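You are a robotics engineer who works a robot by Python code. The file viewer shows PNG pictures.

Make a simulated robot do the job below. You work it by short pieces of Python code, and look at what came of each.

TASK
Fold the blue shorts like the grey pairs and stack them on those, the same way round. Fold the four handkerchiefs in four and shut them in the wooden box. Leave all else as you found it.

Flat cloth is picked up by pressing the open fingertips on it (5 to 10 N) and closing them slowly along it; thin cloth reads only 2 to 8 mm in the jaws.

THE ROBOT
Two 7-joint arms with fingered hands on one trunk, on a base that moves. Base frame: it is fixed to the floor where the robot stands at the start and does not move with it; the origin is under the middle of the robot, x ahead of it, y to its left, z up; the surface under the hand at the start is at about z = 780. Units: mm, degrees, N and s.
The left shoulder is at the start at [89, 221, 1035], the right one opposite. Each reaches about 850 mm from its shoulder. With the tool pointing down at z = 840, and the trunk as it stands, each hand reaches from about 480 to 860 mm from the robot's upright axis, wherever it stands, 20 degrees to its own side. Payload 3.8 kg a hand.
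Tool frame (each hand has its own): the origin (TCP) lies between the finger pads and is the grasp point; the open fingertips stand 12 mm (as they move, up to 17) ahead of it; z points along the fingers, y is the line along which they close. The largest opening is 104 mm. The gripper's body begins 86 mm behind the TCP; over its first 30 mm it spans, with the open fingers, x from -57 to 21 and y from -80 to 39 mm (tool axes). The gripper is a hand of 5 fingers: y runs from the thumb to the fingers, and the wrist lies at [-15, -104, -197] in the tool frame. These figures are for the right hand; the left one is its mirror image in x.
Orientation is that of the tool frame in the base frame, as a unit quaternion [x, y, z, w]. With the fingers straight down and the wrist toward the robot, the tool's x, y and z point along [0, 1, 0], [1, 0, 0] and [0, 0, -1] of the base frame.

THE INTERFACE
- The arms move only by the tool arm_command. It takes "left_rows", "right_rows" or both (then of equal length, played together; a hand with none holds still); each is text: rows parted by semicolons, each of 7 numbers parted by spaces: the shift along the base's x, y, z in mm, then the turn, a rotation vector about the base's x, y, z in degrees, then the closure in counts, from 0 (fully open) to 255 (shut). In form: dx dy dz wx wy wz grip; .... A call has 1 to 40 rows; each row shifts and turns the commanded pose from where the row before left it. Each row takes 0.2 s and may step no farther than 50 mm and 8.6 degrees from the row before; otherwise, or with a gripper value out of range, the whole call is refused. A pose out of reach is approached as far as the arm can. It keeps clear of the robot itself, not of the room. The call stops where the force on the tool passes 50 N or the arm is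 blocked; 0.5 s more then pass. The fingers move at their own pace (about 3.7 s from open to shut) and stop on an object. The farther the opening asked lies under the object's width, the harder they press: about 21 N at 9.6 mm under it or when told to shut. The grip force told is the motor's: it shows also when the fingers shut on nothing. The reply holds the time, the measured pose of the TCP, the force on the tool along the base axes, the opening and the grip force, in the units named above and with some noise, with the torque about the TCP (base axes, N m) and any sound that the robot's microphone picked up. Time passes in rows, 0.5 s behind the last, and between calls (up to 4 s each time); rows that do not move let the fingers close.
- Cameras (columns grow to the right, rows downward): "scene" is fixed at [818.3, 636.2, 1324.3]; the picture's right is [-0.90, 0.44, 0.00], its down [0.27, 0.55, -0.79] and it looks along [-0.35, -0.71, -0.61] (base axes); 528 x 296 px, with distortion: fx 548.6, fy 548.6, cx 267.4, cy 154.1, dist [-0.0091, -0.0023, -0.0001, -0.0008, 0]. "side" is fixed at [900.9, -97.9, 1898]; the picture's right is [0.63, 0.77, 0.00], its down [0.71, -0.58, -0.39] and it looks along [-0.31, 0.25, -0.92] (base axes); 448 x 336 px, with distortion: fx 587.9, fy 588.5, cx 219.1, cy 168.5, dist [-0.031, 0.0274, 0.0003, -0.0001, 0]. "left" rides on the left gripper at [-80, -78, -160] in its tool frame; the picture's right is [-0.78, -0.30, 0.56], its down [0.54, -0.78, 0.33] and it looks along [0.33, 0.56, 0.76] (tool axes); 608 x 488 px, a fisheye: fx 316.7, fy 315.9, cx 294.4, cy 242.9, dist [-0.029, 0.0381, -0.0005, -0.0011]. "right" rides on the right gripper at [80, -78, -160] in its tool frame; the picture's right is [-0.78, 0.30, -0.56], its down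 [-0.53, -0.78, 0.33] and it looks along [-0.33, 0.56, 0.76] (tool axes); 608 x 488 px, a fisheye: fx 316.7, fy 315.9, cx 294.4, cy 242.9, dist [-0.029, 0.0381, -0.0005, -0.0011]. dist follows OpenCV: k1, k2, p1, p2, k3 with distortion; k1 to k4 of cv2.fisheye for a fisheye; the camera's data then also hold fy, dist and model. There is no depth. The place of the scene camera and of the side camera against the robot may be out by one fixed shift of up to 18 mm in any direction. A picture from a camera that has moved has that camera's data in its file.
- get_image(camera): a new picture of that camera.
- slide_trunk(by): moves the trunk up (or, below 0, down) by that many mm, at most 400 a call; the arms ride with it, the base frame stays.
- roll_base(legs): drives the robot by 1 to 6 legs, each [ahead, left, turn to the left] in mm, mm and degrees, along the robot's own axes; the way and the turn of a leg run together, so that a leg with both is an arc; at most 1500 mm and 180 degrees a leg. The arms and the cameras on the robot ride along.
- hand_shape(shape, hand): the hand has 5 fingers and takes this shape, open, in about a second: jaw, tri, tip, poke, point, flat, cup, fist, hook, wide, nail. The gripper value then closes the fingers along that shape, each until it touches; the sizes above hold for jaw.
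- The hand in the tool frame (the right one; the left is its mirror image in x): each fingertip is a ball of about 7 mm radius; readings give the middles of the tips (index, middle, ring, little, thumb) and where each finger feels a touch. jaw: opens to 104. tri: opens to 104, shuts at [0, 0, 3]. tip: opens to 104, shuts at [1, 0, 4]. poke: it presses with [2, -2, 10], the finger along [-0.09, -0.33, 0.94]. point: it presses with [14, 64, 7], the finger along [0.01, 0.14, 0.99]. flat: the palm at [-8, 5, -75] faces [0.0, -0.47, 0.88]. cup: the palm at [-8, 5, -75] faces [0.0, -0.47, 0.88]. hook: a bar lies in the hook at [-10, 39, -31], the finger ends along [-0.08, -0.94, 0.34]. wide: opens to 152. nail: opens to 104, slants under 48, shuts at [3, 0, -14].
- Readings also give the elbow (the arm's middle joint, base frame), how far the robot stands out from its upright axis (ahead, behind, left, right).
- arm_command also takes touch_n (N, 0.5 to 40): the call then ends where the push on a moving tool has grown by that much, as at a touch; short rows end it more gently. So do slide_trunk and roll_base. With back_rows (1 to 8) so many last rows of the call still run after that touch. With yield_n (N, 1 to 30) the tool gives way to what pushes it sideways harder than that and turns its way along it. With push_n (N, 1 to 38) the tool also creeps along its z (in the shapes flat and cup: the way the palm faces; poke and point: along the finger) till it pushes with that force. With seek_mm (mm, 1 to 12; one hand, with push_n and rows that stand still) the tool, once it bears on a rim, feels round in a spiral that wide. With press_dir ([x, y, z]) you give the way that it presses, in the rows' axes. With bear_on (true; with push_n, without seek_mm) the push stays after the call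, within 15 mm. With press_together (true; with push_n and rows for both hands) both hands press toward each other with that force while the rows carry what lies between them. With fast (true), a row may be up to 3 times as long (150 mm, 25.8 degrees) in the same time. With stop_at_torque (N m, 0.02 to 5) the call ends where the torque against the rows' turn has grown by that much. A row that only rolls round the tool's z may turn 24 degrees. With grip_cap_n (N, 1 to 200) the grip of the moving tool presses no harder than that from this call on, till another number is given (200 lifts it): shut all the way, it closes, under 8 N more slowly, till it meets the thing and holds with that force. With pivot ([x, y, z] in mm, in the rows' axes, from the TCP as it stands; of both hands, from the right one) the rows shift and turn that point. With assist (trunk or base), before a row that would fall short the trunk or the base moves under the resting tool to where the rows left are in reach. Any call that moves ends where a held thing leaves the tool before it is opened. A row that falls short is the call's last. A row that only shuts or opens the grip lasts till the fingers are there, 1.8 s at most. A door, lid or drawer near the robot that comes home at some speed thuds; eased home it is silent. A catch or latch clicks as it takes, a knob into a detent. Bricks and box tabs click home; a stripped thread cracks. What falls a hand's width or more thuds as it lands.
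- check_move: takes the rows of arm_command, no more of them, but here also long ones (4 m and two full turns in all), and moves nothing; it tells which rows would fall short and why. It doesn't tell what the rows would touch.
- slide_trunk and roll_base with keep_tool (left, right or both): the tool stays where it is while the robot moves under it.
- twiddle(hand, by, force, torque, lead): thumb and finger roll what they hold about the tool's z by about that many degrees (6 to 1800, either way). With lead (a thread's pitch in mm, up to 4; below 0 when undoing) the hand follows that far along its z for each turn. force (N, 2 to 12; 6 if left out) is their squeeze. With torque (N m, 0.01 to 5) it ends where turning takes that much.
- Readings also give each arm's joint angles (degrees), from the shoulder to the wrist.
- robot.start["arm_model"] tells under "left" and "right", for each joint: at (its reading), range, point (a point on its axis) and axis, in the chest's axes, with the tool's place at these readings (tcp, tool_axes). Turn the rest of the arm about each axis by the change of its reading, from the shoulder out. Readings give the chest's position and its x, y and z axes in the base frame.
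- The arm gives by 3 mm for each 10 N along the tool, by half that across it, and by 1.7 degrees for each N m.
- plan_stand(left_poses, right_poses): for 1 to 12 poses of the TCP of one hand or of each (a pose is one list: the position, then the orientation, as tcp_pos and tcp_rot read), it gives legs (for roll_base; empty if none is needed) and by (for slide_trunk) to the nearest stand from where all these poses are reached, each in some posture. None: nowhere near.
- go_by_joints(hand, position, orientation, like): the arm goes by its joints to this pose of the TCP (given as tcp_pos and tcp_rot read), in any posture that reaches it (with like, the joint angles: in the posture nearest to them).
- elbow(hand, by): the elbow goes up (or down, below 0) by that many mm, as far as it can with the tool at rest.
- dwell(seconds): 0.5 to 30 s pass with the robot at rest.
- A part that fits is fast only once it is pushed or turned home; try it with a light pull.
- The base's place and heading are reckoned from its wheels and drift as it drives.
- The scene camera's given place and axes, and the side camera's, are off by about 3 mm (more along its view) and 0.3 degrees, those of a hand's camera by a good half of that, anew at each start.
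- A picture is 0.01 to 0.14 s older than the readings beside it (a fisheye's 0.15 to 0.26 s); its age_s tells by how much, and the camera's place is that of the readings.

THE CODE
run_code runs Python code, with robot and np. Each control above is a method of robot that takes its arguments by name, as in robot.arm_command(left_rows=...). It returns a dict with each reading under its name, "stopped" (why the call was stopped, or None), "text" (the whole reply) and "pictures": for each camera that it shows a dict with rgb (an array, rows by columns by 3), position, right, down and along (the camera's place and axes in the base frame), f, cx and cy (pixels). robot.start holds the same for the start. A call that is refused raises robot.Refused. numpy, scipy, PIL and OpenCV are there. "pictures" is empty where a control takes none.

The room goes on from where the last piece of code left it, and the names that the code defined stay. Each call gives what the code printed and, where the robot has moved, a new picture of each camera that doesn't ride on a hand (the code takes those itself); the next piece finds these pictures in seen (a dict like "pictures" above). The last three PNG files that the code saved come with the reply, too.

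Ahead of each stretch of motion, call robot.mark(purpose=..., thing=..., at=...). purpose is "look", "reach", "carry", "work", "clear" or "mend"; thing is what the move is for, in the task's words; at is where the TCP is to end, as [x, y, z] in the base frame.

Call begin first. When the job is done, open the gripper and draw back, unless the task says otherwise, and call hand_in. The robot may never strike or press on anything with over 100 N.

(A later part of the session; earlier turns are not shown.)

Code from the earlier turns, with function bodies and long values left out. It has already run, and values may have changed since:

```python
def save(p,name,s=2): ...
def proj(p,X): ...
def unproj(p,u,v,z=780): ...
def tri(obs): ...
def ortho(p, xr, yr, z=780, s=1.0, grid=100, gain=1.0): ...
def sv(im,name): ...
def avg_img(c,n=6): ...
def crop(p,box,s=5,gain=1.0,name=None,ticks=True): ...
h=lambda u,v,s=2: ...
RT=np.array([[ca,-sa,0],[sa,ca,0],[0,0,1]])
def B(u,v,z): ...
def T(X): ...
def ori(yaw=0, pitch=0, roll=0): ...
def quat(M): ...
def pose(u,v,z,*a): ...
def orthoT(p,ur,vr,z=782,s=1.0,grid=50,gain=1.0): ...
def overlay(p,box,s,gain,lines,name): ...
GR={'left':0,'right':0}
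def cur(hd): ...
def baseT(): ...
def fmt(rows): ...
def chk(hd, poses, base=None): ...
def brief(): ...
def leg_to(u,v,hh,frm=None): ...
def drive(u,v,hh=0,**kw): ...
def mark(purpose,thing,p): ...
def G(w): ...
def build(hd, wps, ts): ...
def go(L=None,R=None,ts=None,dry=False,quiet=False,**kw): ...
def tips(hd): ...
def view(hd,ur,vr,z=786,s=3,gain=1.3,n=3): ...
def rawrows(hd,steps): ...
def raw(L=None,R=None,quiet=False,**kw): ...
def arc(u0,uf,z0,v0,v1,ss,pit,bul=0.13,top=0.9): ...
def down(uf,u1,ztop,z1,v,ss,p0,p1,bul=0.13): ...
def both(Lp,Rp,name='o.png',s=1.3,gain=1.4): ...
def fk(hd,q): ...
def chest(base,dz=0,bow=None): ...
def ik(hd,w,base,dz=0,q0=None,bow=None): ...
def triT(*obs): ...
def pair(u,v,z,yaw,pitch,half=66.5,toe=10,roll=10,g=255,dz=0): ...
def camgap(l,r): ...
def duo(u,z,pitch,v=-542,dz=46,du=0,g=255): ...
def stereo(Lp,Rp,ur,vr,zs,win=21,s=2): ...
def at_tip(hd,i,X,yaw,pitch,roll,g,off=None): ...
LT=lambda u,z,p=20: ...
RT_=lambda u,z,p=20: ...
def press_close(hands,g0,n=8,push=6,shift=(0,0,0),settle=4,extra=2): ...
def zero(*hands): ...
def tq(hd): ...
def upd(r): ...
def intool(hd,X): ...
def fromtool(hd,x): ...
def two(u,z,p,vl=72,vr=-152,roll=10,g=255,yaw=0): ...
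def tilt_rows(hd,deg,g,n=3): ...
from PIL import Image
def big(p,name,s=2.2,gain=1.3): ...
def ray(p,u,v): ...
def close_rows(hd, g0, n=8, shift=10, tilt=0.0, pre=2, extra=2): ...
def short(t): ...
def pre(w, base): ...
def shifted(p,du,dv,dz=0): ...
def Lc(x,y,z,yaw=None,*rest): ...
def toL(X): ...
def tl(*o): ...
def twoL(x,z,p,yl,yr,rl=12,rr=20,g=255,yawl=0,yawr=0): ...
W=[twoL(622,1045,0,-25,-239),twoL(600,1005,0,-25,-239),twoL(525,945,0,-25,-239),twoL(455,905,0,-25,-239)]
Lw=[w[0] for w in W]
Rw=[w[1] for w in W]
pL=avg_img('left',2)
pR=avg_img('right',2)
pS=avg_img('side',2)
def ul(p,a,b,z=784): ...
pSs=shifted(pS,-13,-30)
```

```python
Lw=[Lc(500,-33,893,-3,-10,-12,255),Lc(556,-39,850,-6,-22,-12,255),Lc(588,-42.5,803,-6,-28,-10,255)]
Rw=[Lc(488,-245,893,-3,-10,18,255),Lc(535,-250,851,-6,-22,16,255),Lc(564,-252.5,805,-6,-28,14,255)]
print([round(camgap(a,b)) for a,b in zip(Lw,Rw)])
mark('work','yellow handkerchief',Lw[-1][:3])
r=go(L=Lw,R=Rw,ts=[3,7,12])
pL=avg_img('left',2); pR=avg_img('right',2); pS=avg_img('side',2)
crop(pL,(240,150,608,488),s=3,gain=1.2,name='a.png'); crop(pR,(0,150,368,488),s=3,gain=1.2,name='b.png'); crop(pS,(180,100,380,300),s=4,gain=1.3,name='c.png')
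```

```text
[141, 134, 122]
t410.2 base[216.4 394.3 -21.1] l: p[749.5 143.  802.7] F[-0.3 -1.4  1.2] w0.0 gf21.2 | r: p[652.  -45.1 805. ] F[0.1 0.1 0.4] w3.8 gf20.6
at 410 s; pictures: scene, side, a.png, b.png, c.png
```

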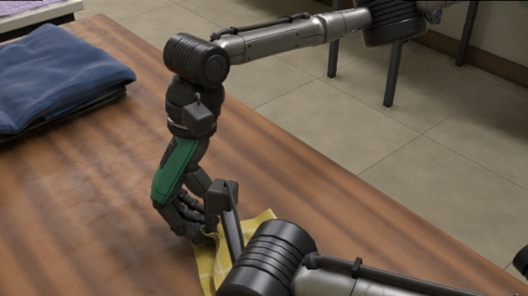

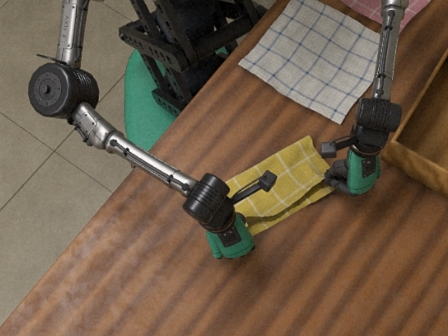

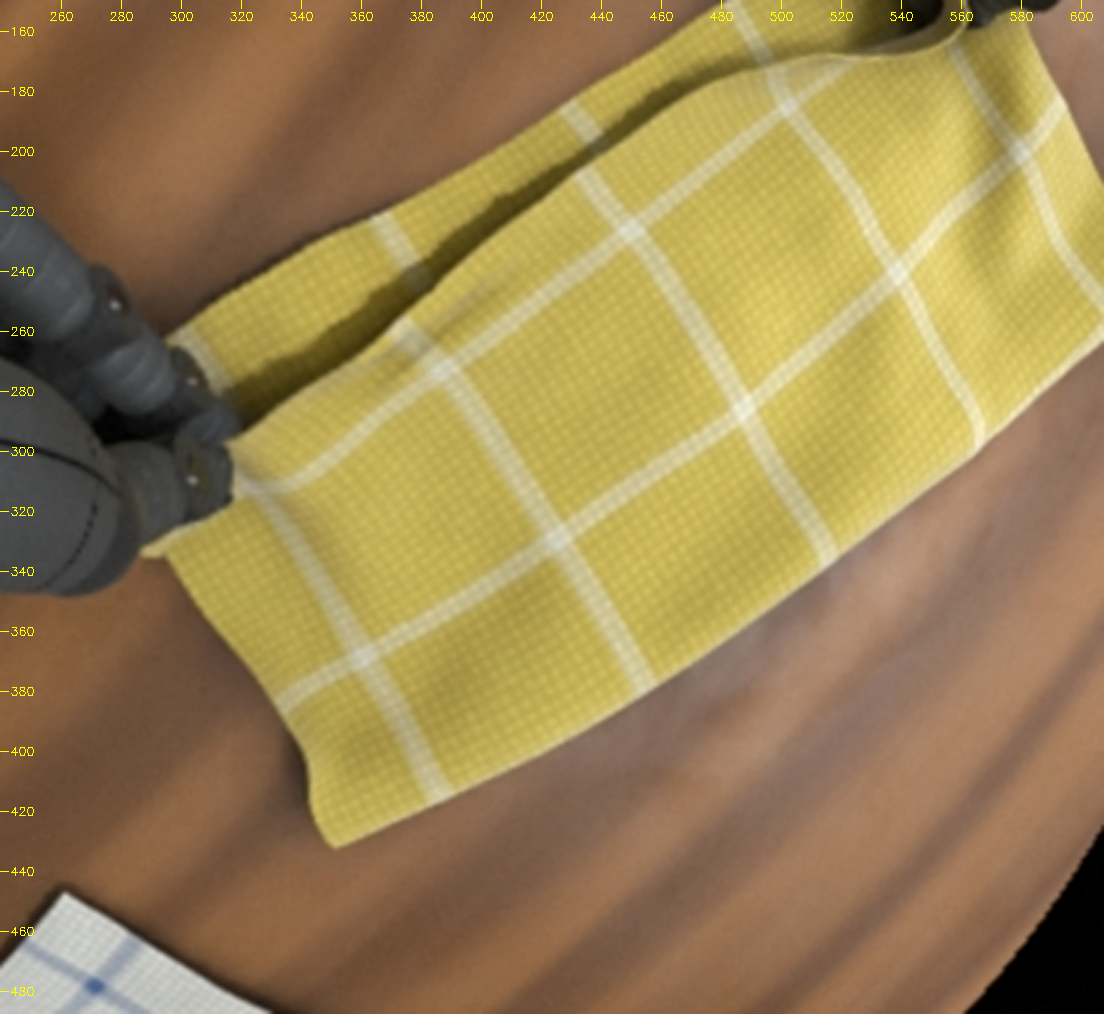

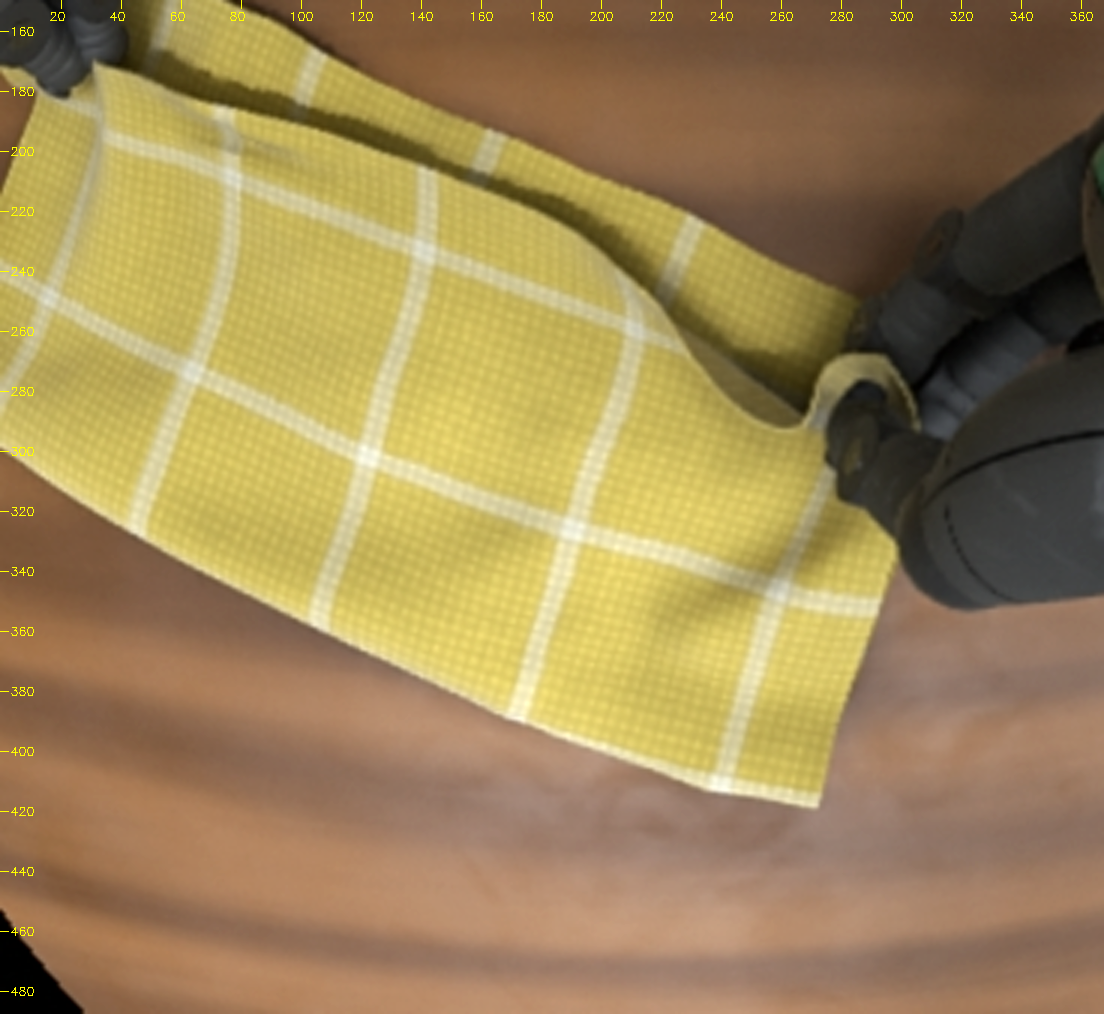

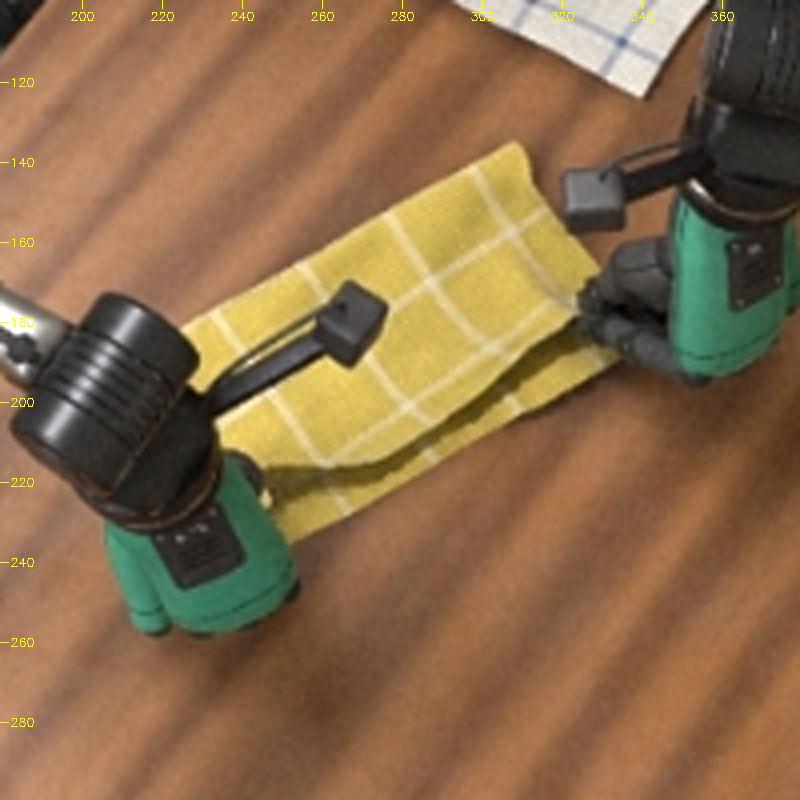

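```python
print('fold mid',tl((pL,515,337),(pR,107,360)),'bottom edge mid',tl((pL,429,184),(pR,165,193)),'top edge mid',tl((pL,433,207),(pR,141,205)))
print('top stripe1',tl((pL,449,226),(pR,141,233)),'stripe2',tl((pL,487,286),(pR,122,302)))
print('right fold',ul(pR,272,419,790),'left fold',ul(pL,352,432,790))
```

```text
fold mid (array([ 479.7, -149.3,  788.6]), array([0.6, 0.6])) bottom edge mid (array([ 603.7, -153. ,  787. ]), array([1., 1.])) top edge mid (array([ 590.1, -143.4,  797.4]), array([0.9, 0.9]))
top stripe1 (array([ 573.4, -147.5,  788.7]), array([0.4, 0.4])) stripe2 (array([ 524.2, -149. ,  786.9]), array([0., 0.]))
right fold [ 477.7 -274.5  790. ] left fold [484.4 -16.3 790. ]
at 410 s; pictures: none, as the robot has not moved
```

```python
Lw=[Lc(594,-43,805,-6,-28,-10,G(10)),Lc(606,-43,816,-6,-26,-10,G(28)),Lc(605,-55,870,-20,-14,-6,G(36)),Lc(570,-130,900,-60,-4,0,G(38)),Lc(540,-238,850,-94,-1.2,0,G(38))]
Rw=[Lc(570,-253,807,-6,-28,14,G(10)),Lc(582,-256,818,-6,-26,14,G(28)),Lc(575,-300,880,-4,-12,16,G(36)),Lc(535,-420,950,5,0,22,G(38)),Lc(500,-470,975,12,0,25,G(38))]
print([round(camgap(a,b)) for a,b in zip(Lw,Rw)])
go(L=Lw,R=Rw,ts=[3,6,10,16,22],dry=True)
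```

```text
[122, 125, 164, 307, 356]
left max step 25.2 7.1
right max step 27.8 3.5
left hand would fall short: row 22 (row 22: joint 2 at its end (1 is at the shoulder); short by 4.0 mm and 1.0 degrees; the last pose is in reach with the trunk moved by -150.0 mm; with assist the robot looks for a place from which the rows are in reach)
at 410 s; pictures: scene, side
```

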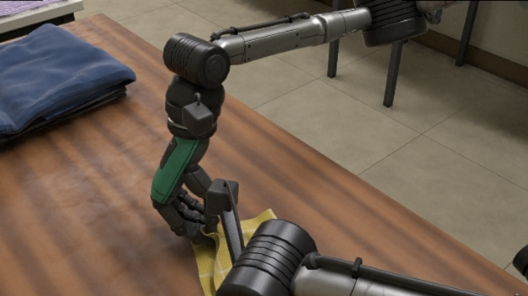

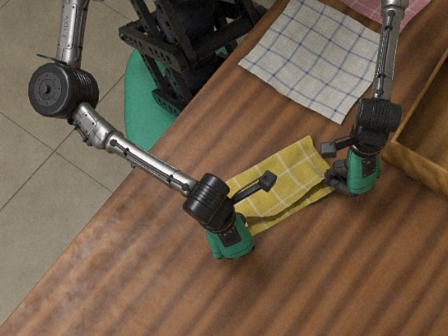

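```python
pin=Lc(535,-257,793,-94,-1.2,0); print(np.round(pin))
box=[(903,410,1125,-89,20,0),(903,405,1025,-89,10,0),(903,280,905,-89,0,0),(903,386,812,-89,26,0)]
for b in [(216,394,-30),(216,370,-26),(216,340,-22),(225,330,-25),(216,394,-35)]:
    print(b,short(chk('left',[Lc(560,-100,900,-60,0,0),pin],b)),'||',short(chk('left',[(750,200,1100,-95,10,0)]+box,b)))
```

```text
[ 623.  -38.  793. -115.   -1.    0.]
(216, 394, -30) every row is in reach || every row is in reach
(216, 370, -26) every row is in reach || every row is in reach
(216, 340, -22) every row is in reach || every row is in reach
(225, 330, -25) every row is in reach || every row is in reach
(216, 394, -35) every row is in reach || every row is in reach
at 410 s; pictures: scene, side
```

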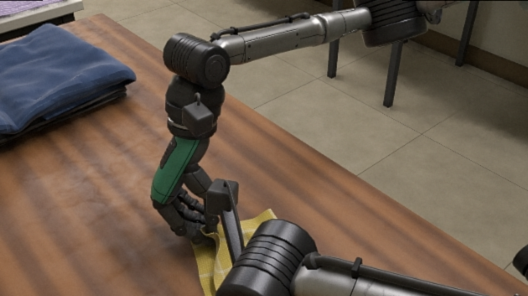

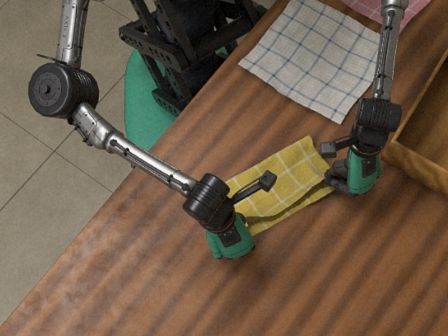

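```python
BX=(216,394,-30)
tgt=Lc(538,-232,860,-94,-1.2,0,G(38))
Lw=[Lc(594,-43,805,-6,-28,-10,G(10)),Lc(606,-43,816,-6,-26,-10,G(28)),Lc(605,-55,865,-20,-14,-6,G(36)),pre(tgt,BX)]
Rw=[Lc(570,-253,807,-6,-28,14,G(10)),Lc(582,-256,818,-6,-26,14,G(28)),Lc(575,-300,880,-4,-12,16,G(36)),Lc(530,-400,970,12,0,25,G(38))]
print([round(camgap(a,b)) for a,b in zip(Lw,Rw)])
mark('clear','yellow handkerchief',Lw[-1][:3])
r=go(L=Lw,R=Rw,ts=[3,6,10,20])
pS=avg_img('side',2); crop(pS,(180,100,380,300),s=4,gain=1.3,name='c.png')
mark('reach','yellow handkerchief',tgt[:3])
r=drive(*BX)
p,im=view('left',(520,820),(-120,220),z=786,s=3); Image.fromarray(im).save('a.png'); print(tips('left'))
```

```text
[122, 125, 164, 358]
t414.8 base[216.4 394.3 -21.1] l: p[693.7  54.1 860.4] F[ 0.6 -0.2  0. ] w37.5 gf0.0 | r: p[ 567.  -169.9  969.8] F[0.1 0.3 0.3] w37.0 gf0.0  
t416.0 base[211.5 391.9 -30.4] l: p[634.3 -17.9 860.3] F[-0.2 -0.1  0.5] w37.5 gf0.0 | r: p[ 473.1 -218.5  969.8] F[0.  0.1 0.4] w37.0 gf0.0  
[[618.1 -38.5 855.8]
 [633.2 -45.6 855.7]
 [647.6 -54.4 860. ]
 [661.1 -61.6 872. ]
 [646.6   6.4 857.7]]
at 416 s; pictures: scene, side, c.png, a.png
```

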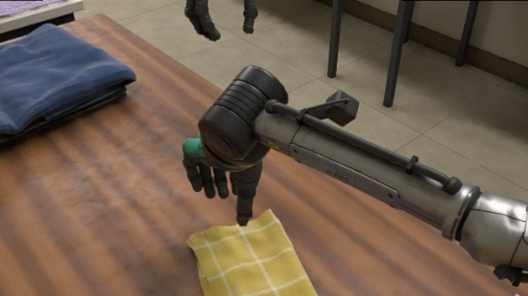

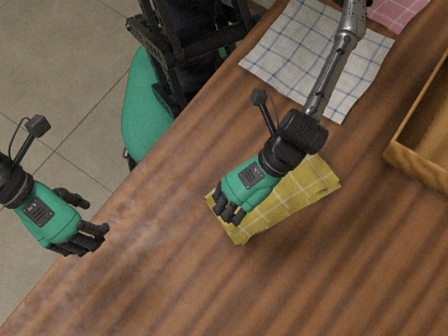

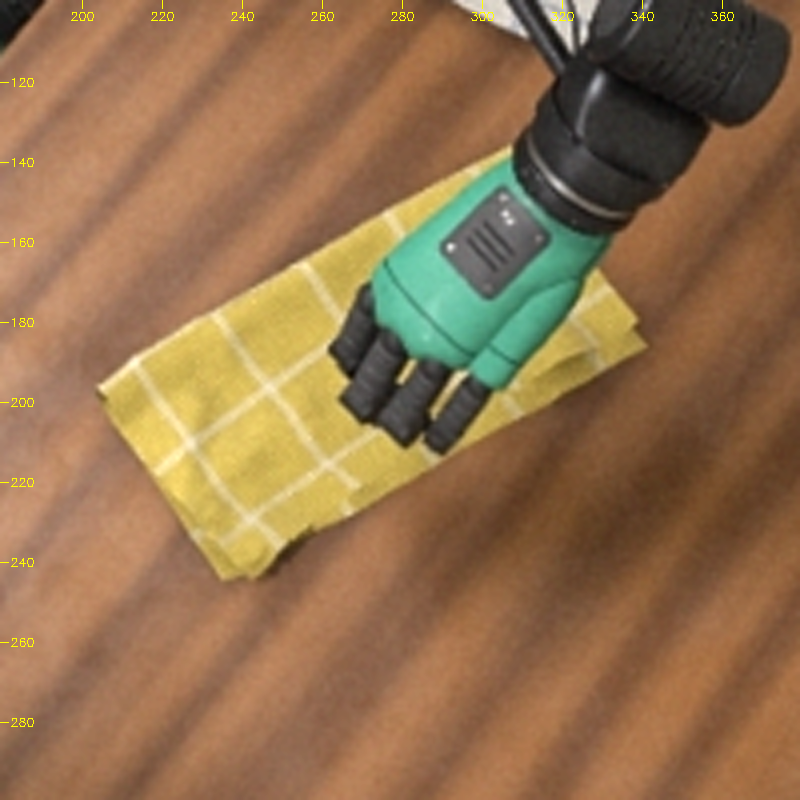

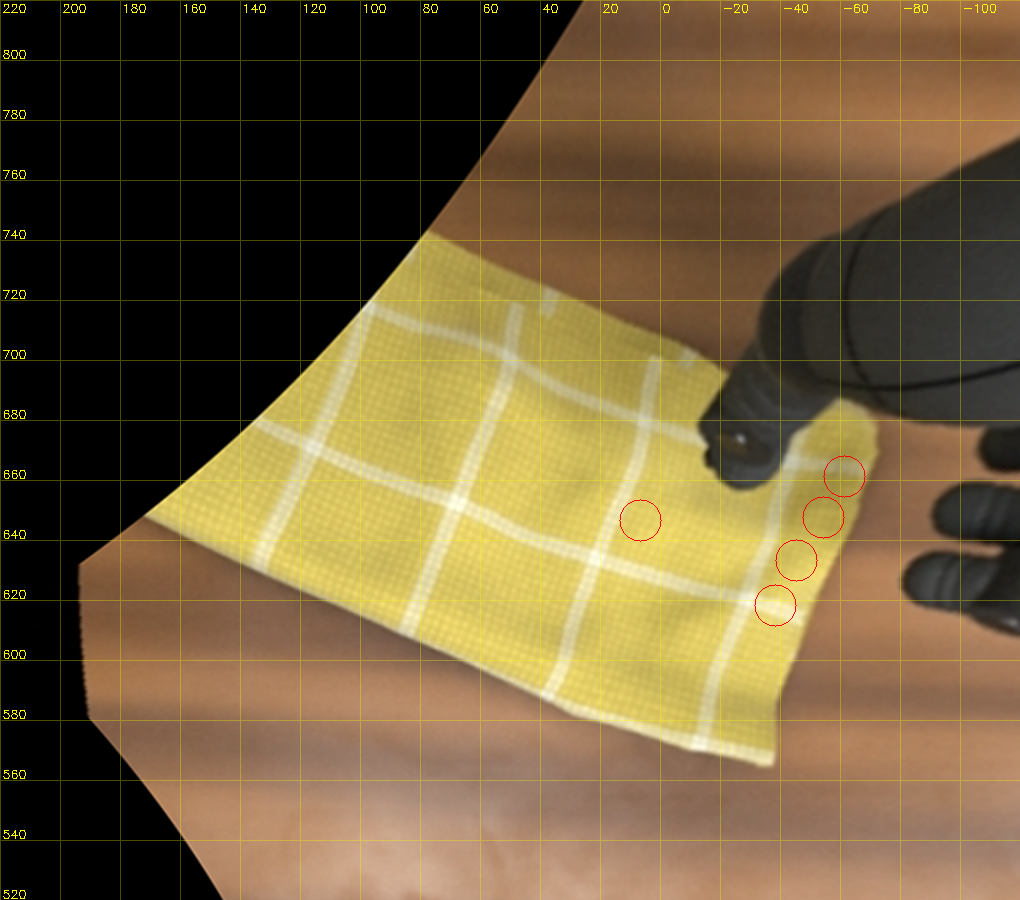

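```python
mark('reach','yellow handkerchief',(630,-38,793))
r=go(L=[(630.5,-37,825,-110,-0.8,0,G(37)),(630.5,-38,797,-110,-0.8,0,G(37))],ts=[4,8])
zero('left')
r=raw(L=[(0,0,0,G(37))]*5,push_n=8,press_dir=[0,0,-1])
print(tq('left')); print(tips('left'))
p,im=view('left',(550,710),(-100,60),z=785,s=5); Image.fromarray(im).save('a.png')
```

```text
t418.6 base[211.4 391.9 -30.4] l: p[630.5 -38.3 797.4] F[ 0.2 -0.6  0.2] w37.5 gf0.0 | r: p[ 472.5 -219.2  969.6] F[0.1 0.2 0.3] w37.0 gf0.1  
t419.7 base[211.4 391.9 -30.4] l: p[630.1 -38.5 792. ] F[0.2 0.5 8.1] w38.9 gf0.0 | r: p[ 471.8 -218.6  969.9] F[0.1 0.2 0.4] w37.0 gf0.0  
Fz=-7.9 Fy=-1.1 bears at y=-10 x=4 touch=[[-9.7, 27.1, 12.1], [8.4, 23.8, 12.3], None, None, None]
[[615.8 -60.4 787.7]
 [631.7 -66.2 787.6]
 [646.6 -73.7 791.8]
 [660.8 -79.7 803.6]
 [639.4 -12.6 789.2]]
at 420 s; pictures: scene, side, a.png
```

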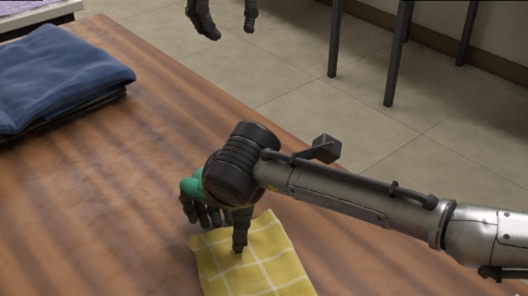

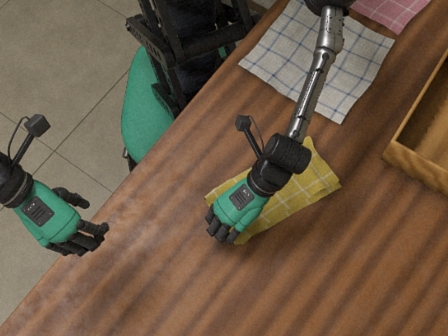

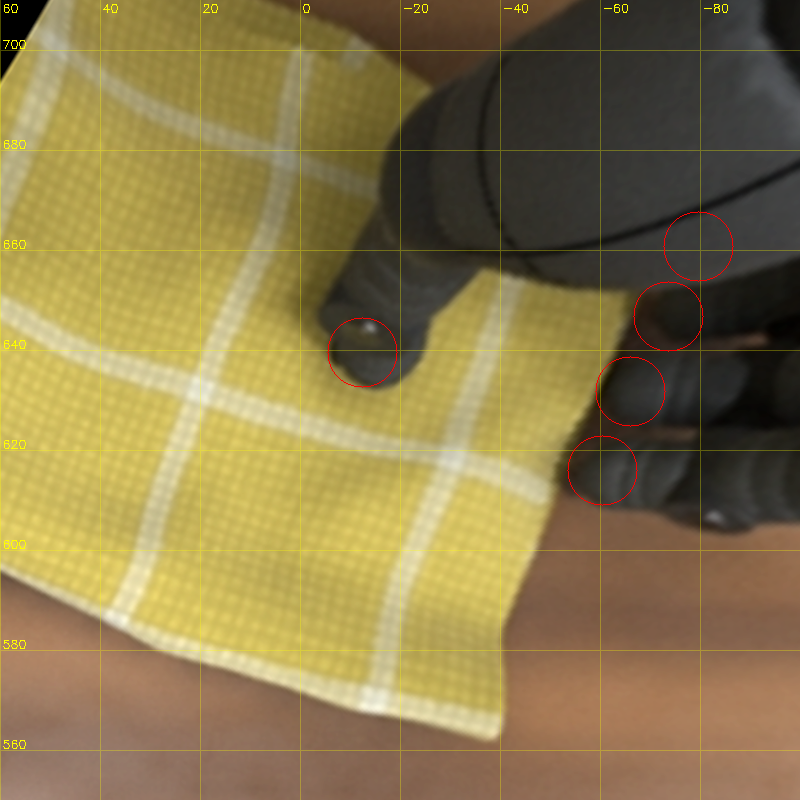

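```python
rows=close_rows('left',G(37),n=9,shift=19,tilt=0,pre=0)
r=upd(robot.arm_command(left_rows=fmt(rows),push_n=8,press_dir=[0,0,-1])); GR['left']=255; brief(); print(tq('left'))
pL=avg_img('left',2); crop(pL,(220,210,400,390),s=5,gain=1.2,name='a.png')
mark('carry','yellow handkerchief',(648,10,860))
r=go(L=[(648,10,862,-110,0,0,255)],ts=[5])
pL=avg_img('left',2); pC=avg_img('scene',3); pR=avg_img('right',3)
crop(pL,(200,190,440,430),s=4,gain=1.2,name='b.png'); crop(pC,(160,150,320,296),s=6,gain=1.4,name='c.png')
```

```text
t422.6 base[211.5 391.8 -30.4] l: p[631.6 -20.4 792.2] F[-0.5 -0.8  9.8] w6.5 gf21.3 | r: p[ 471.7 -218.7  970.2] F[0.2 0.  0.3] w37.0 gf0.0  
Fz=-9.6 Fy=0.4 bears at y=10 x=-3 touch=[[-10.3, 13.6, 12.0], None, None, None, None]
t425.1 base[211.4 391.9 -30.4] l: p[649.2  11.7 856.7] F[-0.3 -0.4  0. ] w5.4 gf21.2 | r: p[ 472.8 -219.3  969.6] F[0.2 0.3 0.1] w37.0 gf0.1
at 425 s; pictures: scene, side, a.png, b.png, c.png
```

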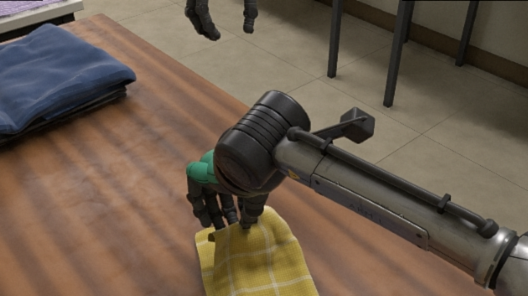

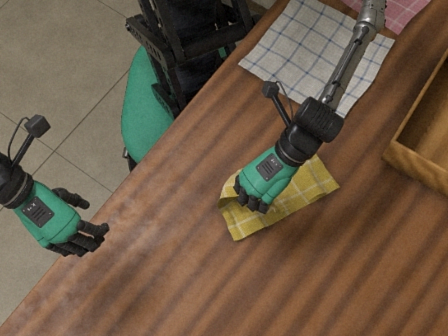

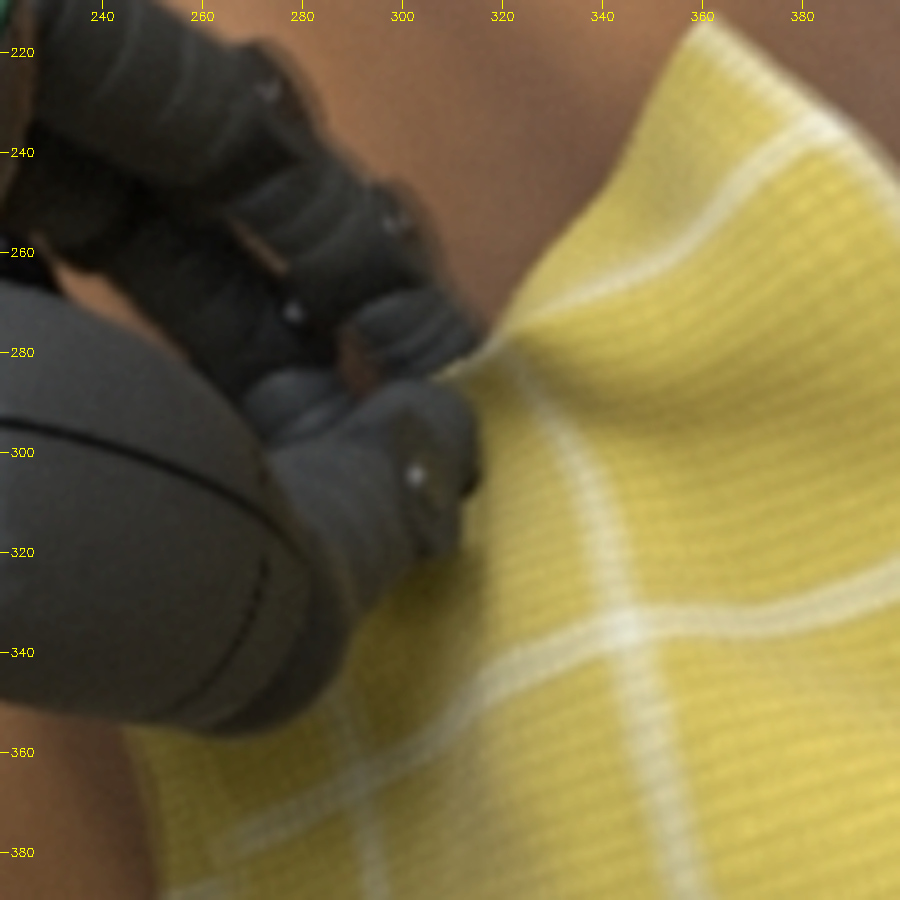

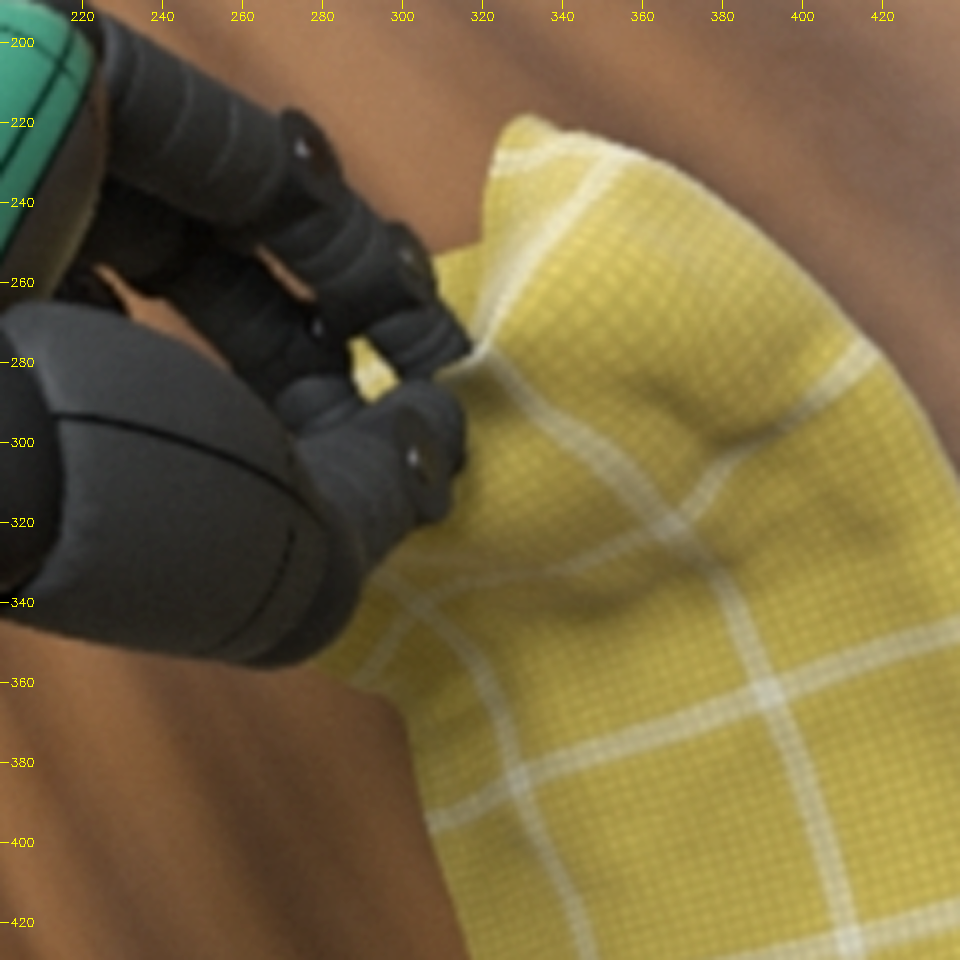

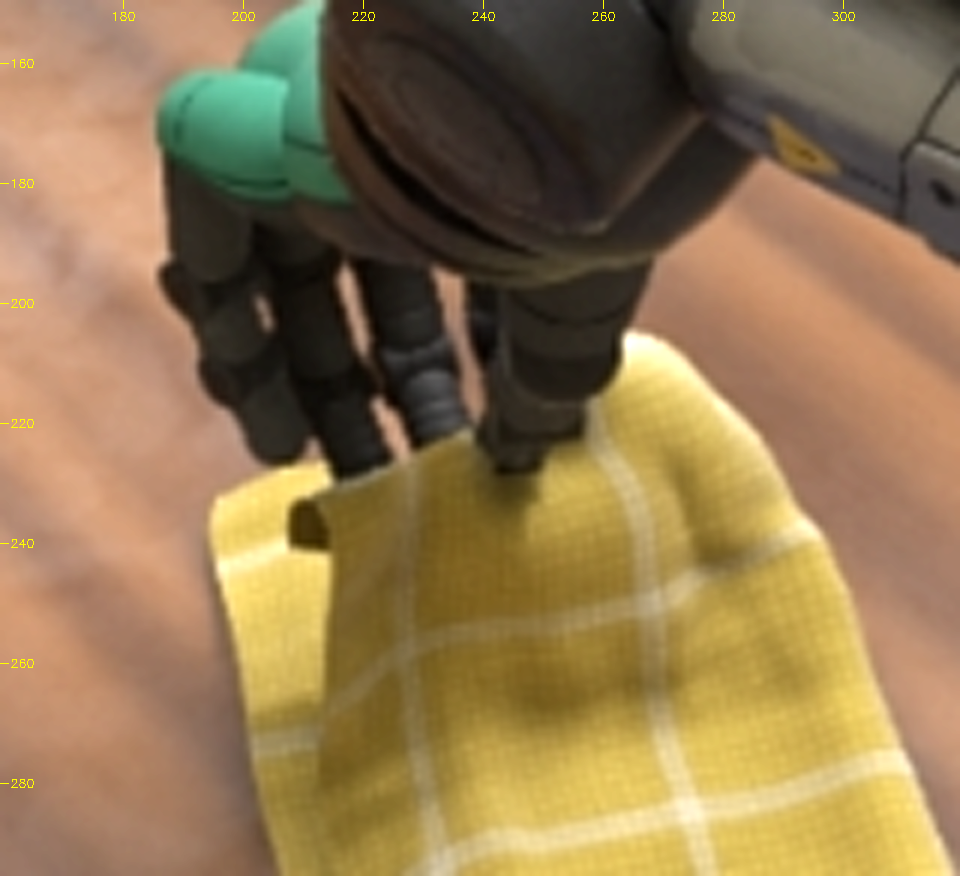

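```python
mark('mend','yellow handkerchief',(634,-26,793))
r=go(L=[(640,-10.5,799,-110,3,0,255)],ts=[6])
zero('left')
r=raw(L=[(0,0,0,255)]*3,push_n=3,press_dir=[0,0,-1])
inw=np.array([0.342,0.94,0])
gs=np.linspace(255,G(38),8)[1:]
r=raw(L=[(*(-inw*16.5/7),g) for g in gs]+[(0,0,0,G(38))]*2,push_n=3,press_dir=[0,0,-1]); print(tq('left')); print(tips('left'))
p,im=view('left',(550,710),(-100,60),z=785,s=5); Image.fromarray(im).save('a.png')
pC=avg_img('scene',3); crop(pC,(160,170,300,296),s=7,gain=1.4,name='c.png')
```

```text
t426.8 base[211.4 391.9 -30.4] l: p[639.3 -11.2 799. ] F[-0.3 -0.4  0.4] w5.4 gf20.8 | r: p[ 472.7 -219.2  969.7] F[0.2 0.  0.4] w37.0 gf0.1  
t427.8 base[211.4 391.9 -30.4] l: p[640.6 -10.8 795.2] F[-0.2 -0.5  0.3] w5.4 gf20.3 | r: p[ 472.7 -219.1  969.6] F[0.1 0.2 0.3] w37.0 gf0.0  
t430.1 base[211.4 391.9 -30.4] l: p[634.8 -25.4 794.1] F[0.  0.8 4.6] w40.8 gf0.1 | r: p[ 472.6 -218.8  969.8] F[0.2 0.3 0.3] w37.0 gf0.1  
Fz=-4.3 Fy=-1.1 bears at y=-21 x=1 touch=None
[[620.5 -48.  791.2]
 [635.8 -53.5 792.1]
 [652.  -60.4 795.8]
 [665.9 -67.2 807.6]
 [645.5   3.9 789.4]]
at 430 s; pictures: scene, side, a.png, c.png
```

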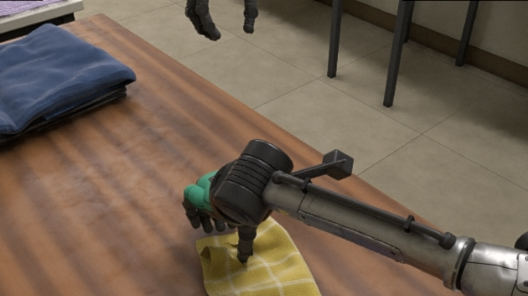

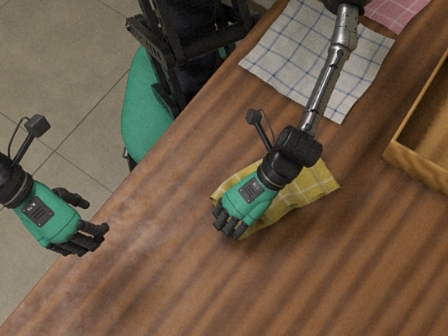

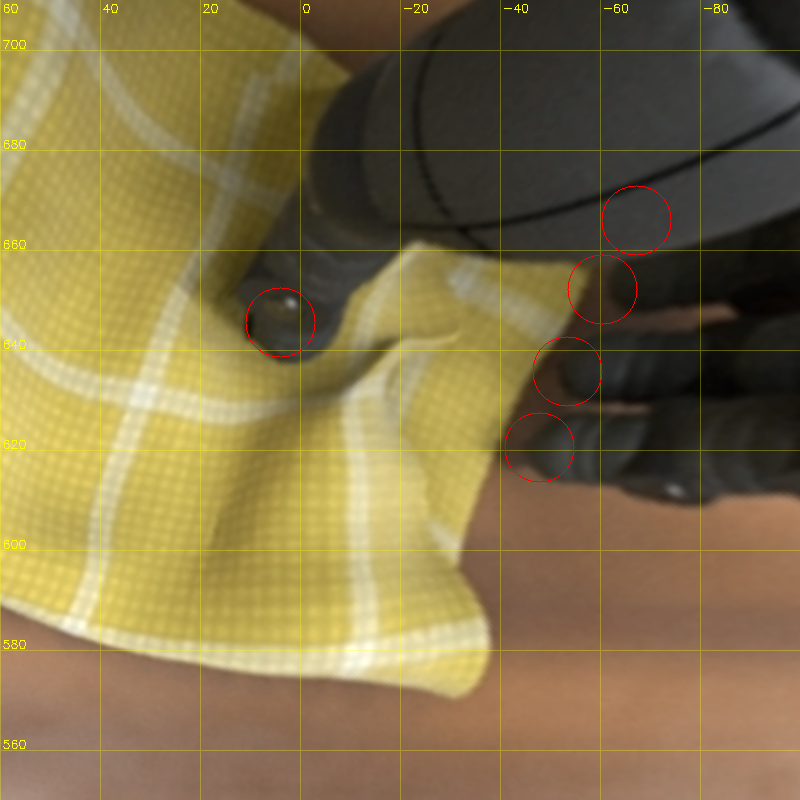

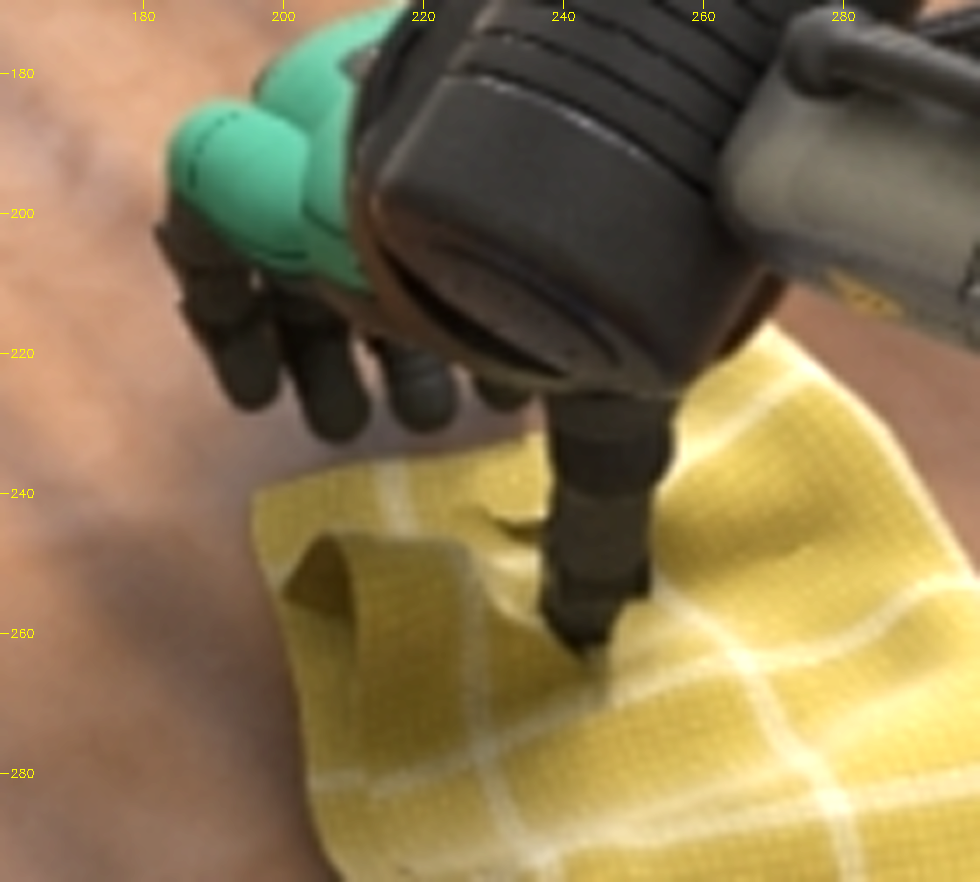

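```python
p,M=cur('left'); y=M[:,1].copy(); y[2]=0; y/=np.linalg.norm(y); ax=np.cross(y,[0,0,1.])
g=G(25)
rows=[list(RT@(-y*7.5/3))+[0,0,0,gg] for gg in np.linspace(G(38),g,4)[1:]]+[[0,0,0,0,0,0,g]]+[[0,0,0]+list(RT@ax*-3.6/2)+[g]]*2+[[0,0,0,0,0,0,g]]*3
r=upd(robot.arm_command(left_rows=fmt(rows),push_n=8,press_dir=[0,0,-1])); GR['left']=g; brief(); print(tq('left')); print(tips('left'))
p,im=view('left',(570,690),(-80,40),z=785,s=6); Image.fromarray(im).save('a.png')
```

```text
t432.4 base[211.4 391.9 -30.4] l: p[634.5 -19.8 791.2] F[ 0.2 -1.2  8.9] w19.2 gf0.3 | r: p[ 472.  -218.5  969.9] F[0.1 0.1 0.4] w37.0 gf0.1  
Fz=-8.5 Fy=0.5 bears at y=-3 x=-2 touch=None
[[624.3 -30.  788.5]
 [639.2 -37.6 787.9]
 [657.1 -39.2 790.9]
 [670.1 -46.1 802.5]
 [638.3  -8.4 790.4]]
at 432 s; pictures: scene, side, a.png
```

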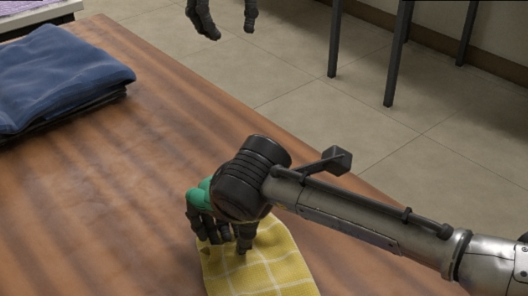

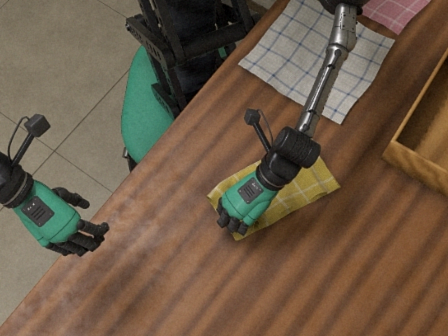

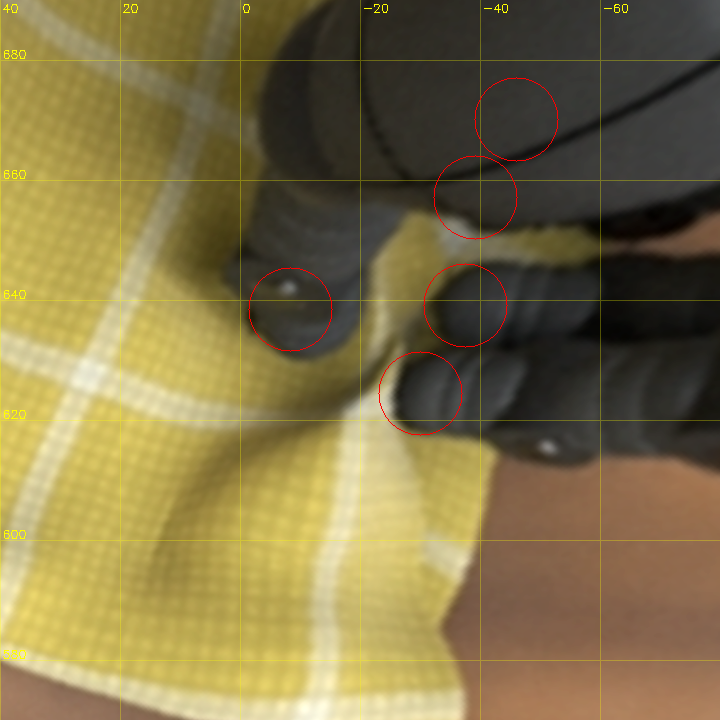

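```python
r=go(L=[(634.5,-19.8,801,-110,-0.6,0,G(24)),(637,-16,806,-110,-0.6,0,G(39)),(637,-16,806,-110,-0.6,0,G(39))],ts=[2,5,6]); print(tips('left'))
p,im=view('left',(560,700),(-90,50),z=784,s=6); Image.fromarray(im).save('a.png')
pC=avg_img('scene',3); crop(pC,(160,170,300,296),s=7,gain=1.4,name='c.png')
```

```text
t434.1 base[211.4 391.9 -30.4] l: p[637.8 -14.3 801.5] F[ 0.3 -0.7  0.2] w38.1 gf0.0 | r: p[ 472.3 -219.3  969.7] F[0.1 0.1 0.4] w37.0 gf0.1  
[[623.4 -36.9 797. ]
 [639.  -42.  796.7]
 [655.8 -49.1 800.8]
 [667.8 -56.3 813.1]
 [647.   10.2 799.4]]
at 434 s; pictures: scene, side, a.png, c.png
```

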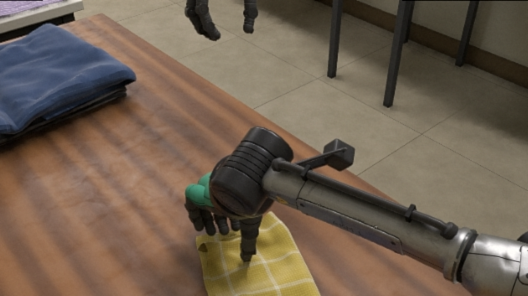

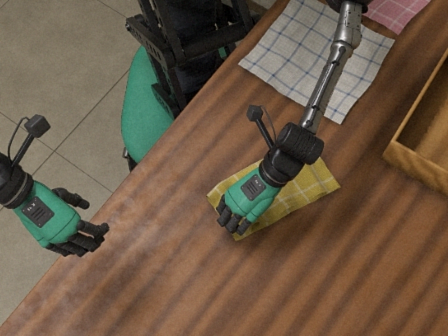

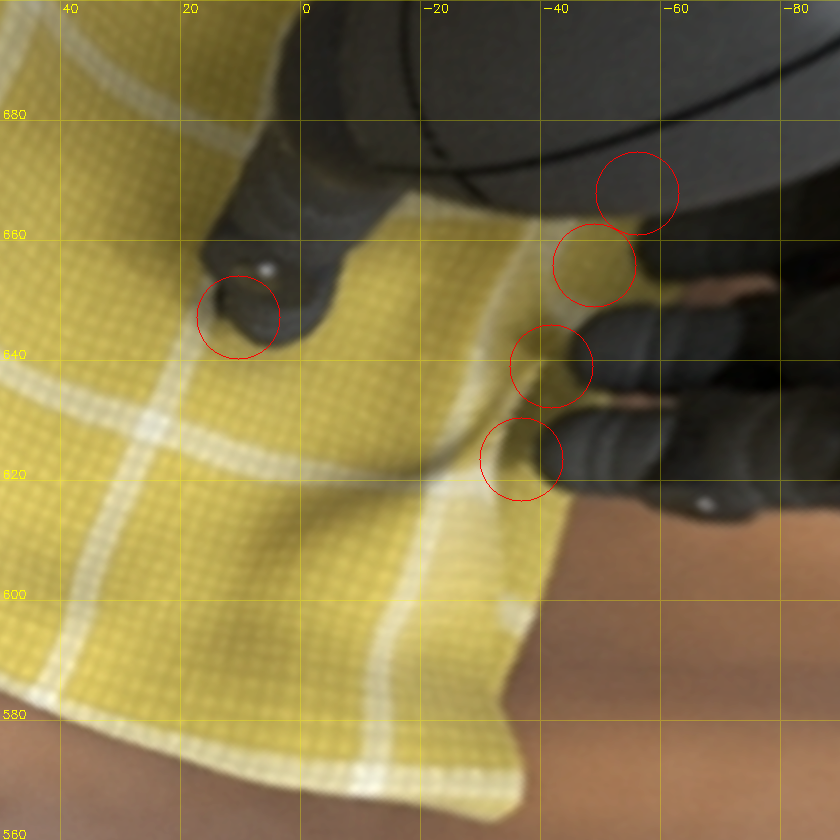

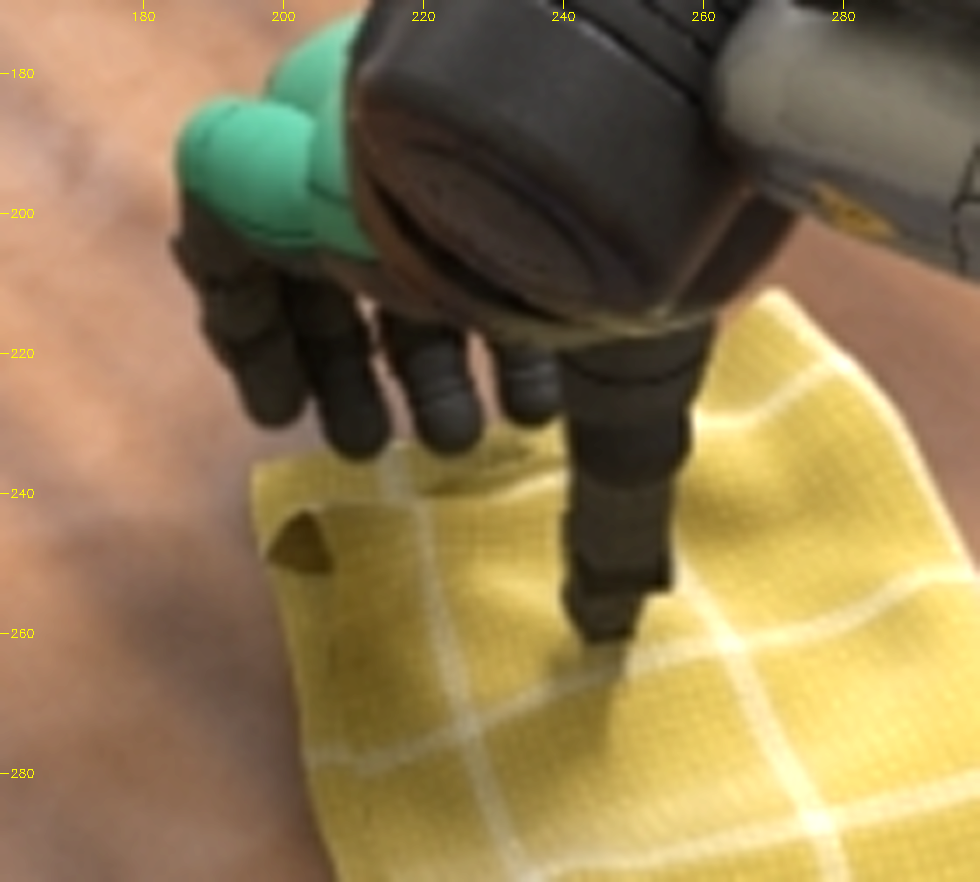

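```python
zero('left')
r=go(L=[(636,-19,799,-110,-0.6,0,G(39))],ts=[2])
r=raw(L=[(0,0,0,G(39))]*5,push_n=8,press_dir=[0,0,-1])
print(tq('left')); print(tips('left'))
p,im=view('left',(560,700),(-90,50),z=784,s=6); Image.fromarray(im).save('a.png')
```

```text
t434.9 base[211.4 391.9 -30.4] l: p[635.4 -19.6 799.4] F[-0.   0.3  0.2] w38.3 gf0.1 | r: p[ 472.2 -219.4  969.5] F[ 0.2 -0.1  0.3] w37.0 gf0.0  
t436.4 base[211.4 391.9 -30.4] l: p[635.8 -19.5 792.5] F[0.3 0.4 8.6] w40.2 gf0.0 | r: p[ 472.  -218.5  969.9] F[0.1 0.2 0.5] w37.0 gf0.1  
Fz=-8.4 Fy=-1.1 bears at y=-3 x=8 touch=None
[[621.2 -43.  788.1]
 [638.3 -48.5 788.3]
 [653.8 -54.2 792.1]
 [665.8 -61.3 804.5]
 [644.9   6.4 790.4]]
at 436 s; pictures: scene, side, a.png
```

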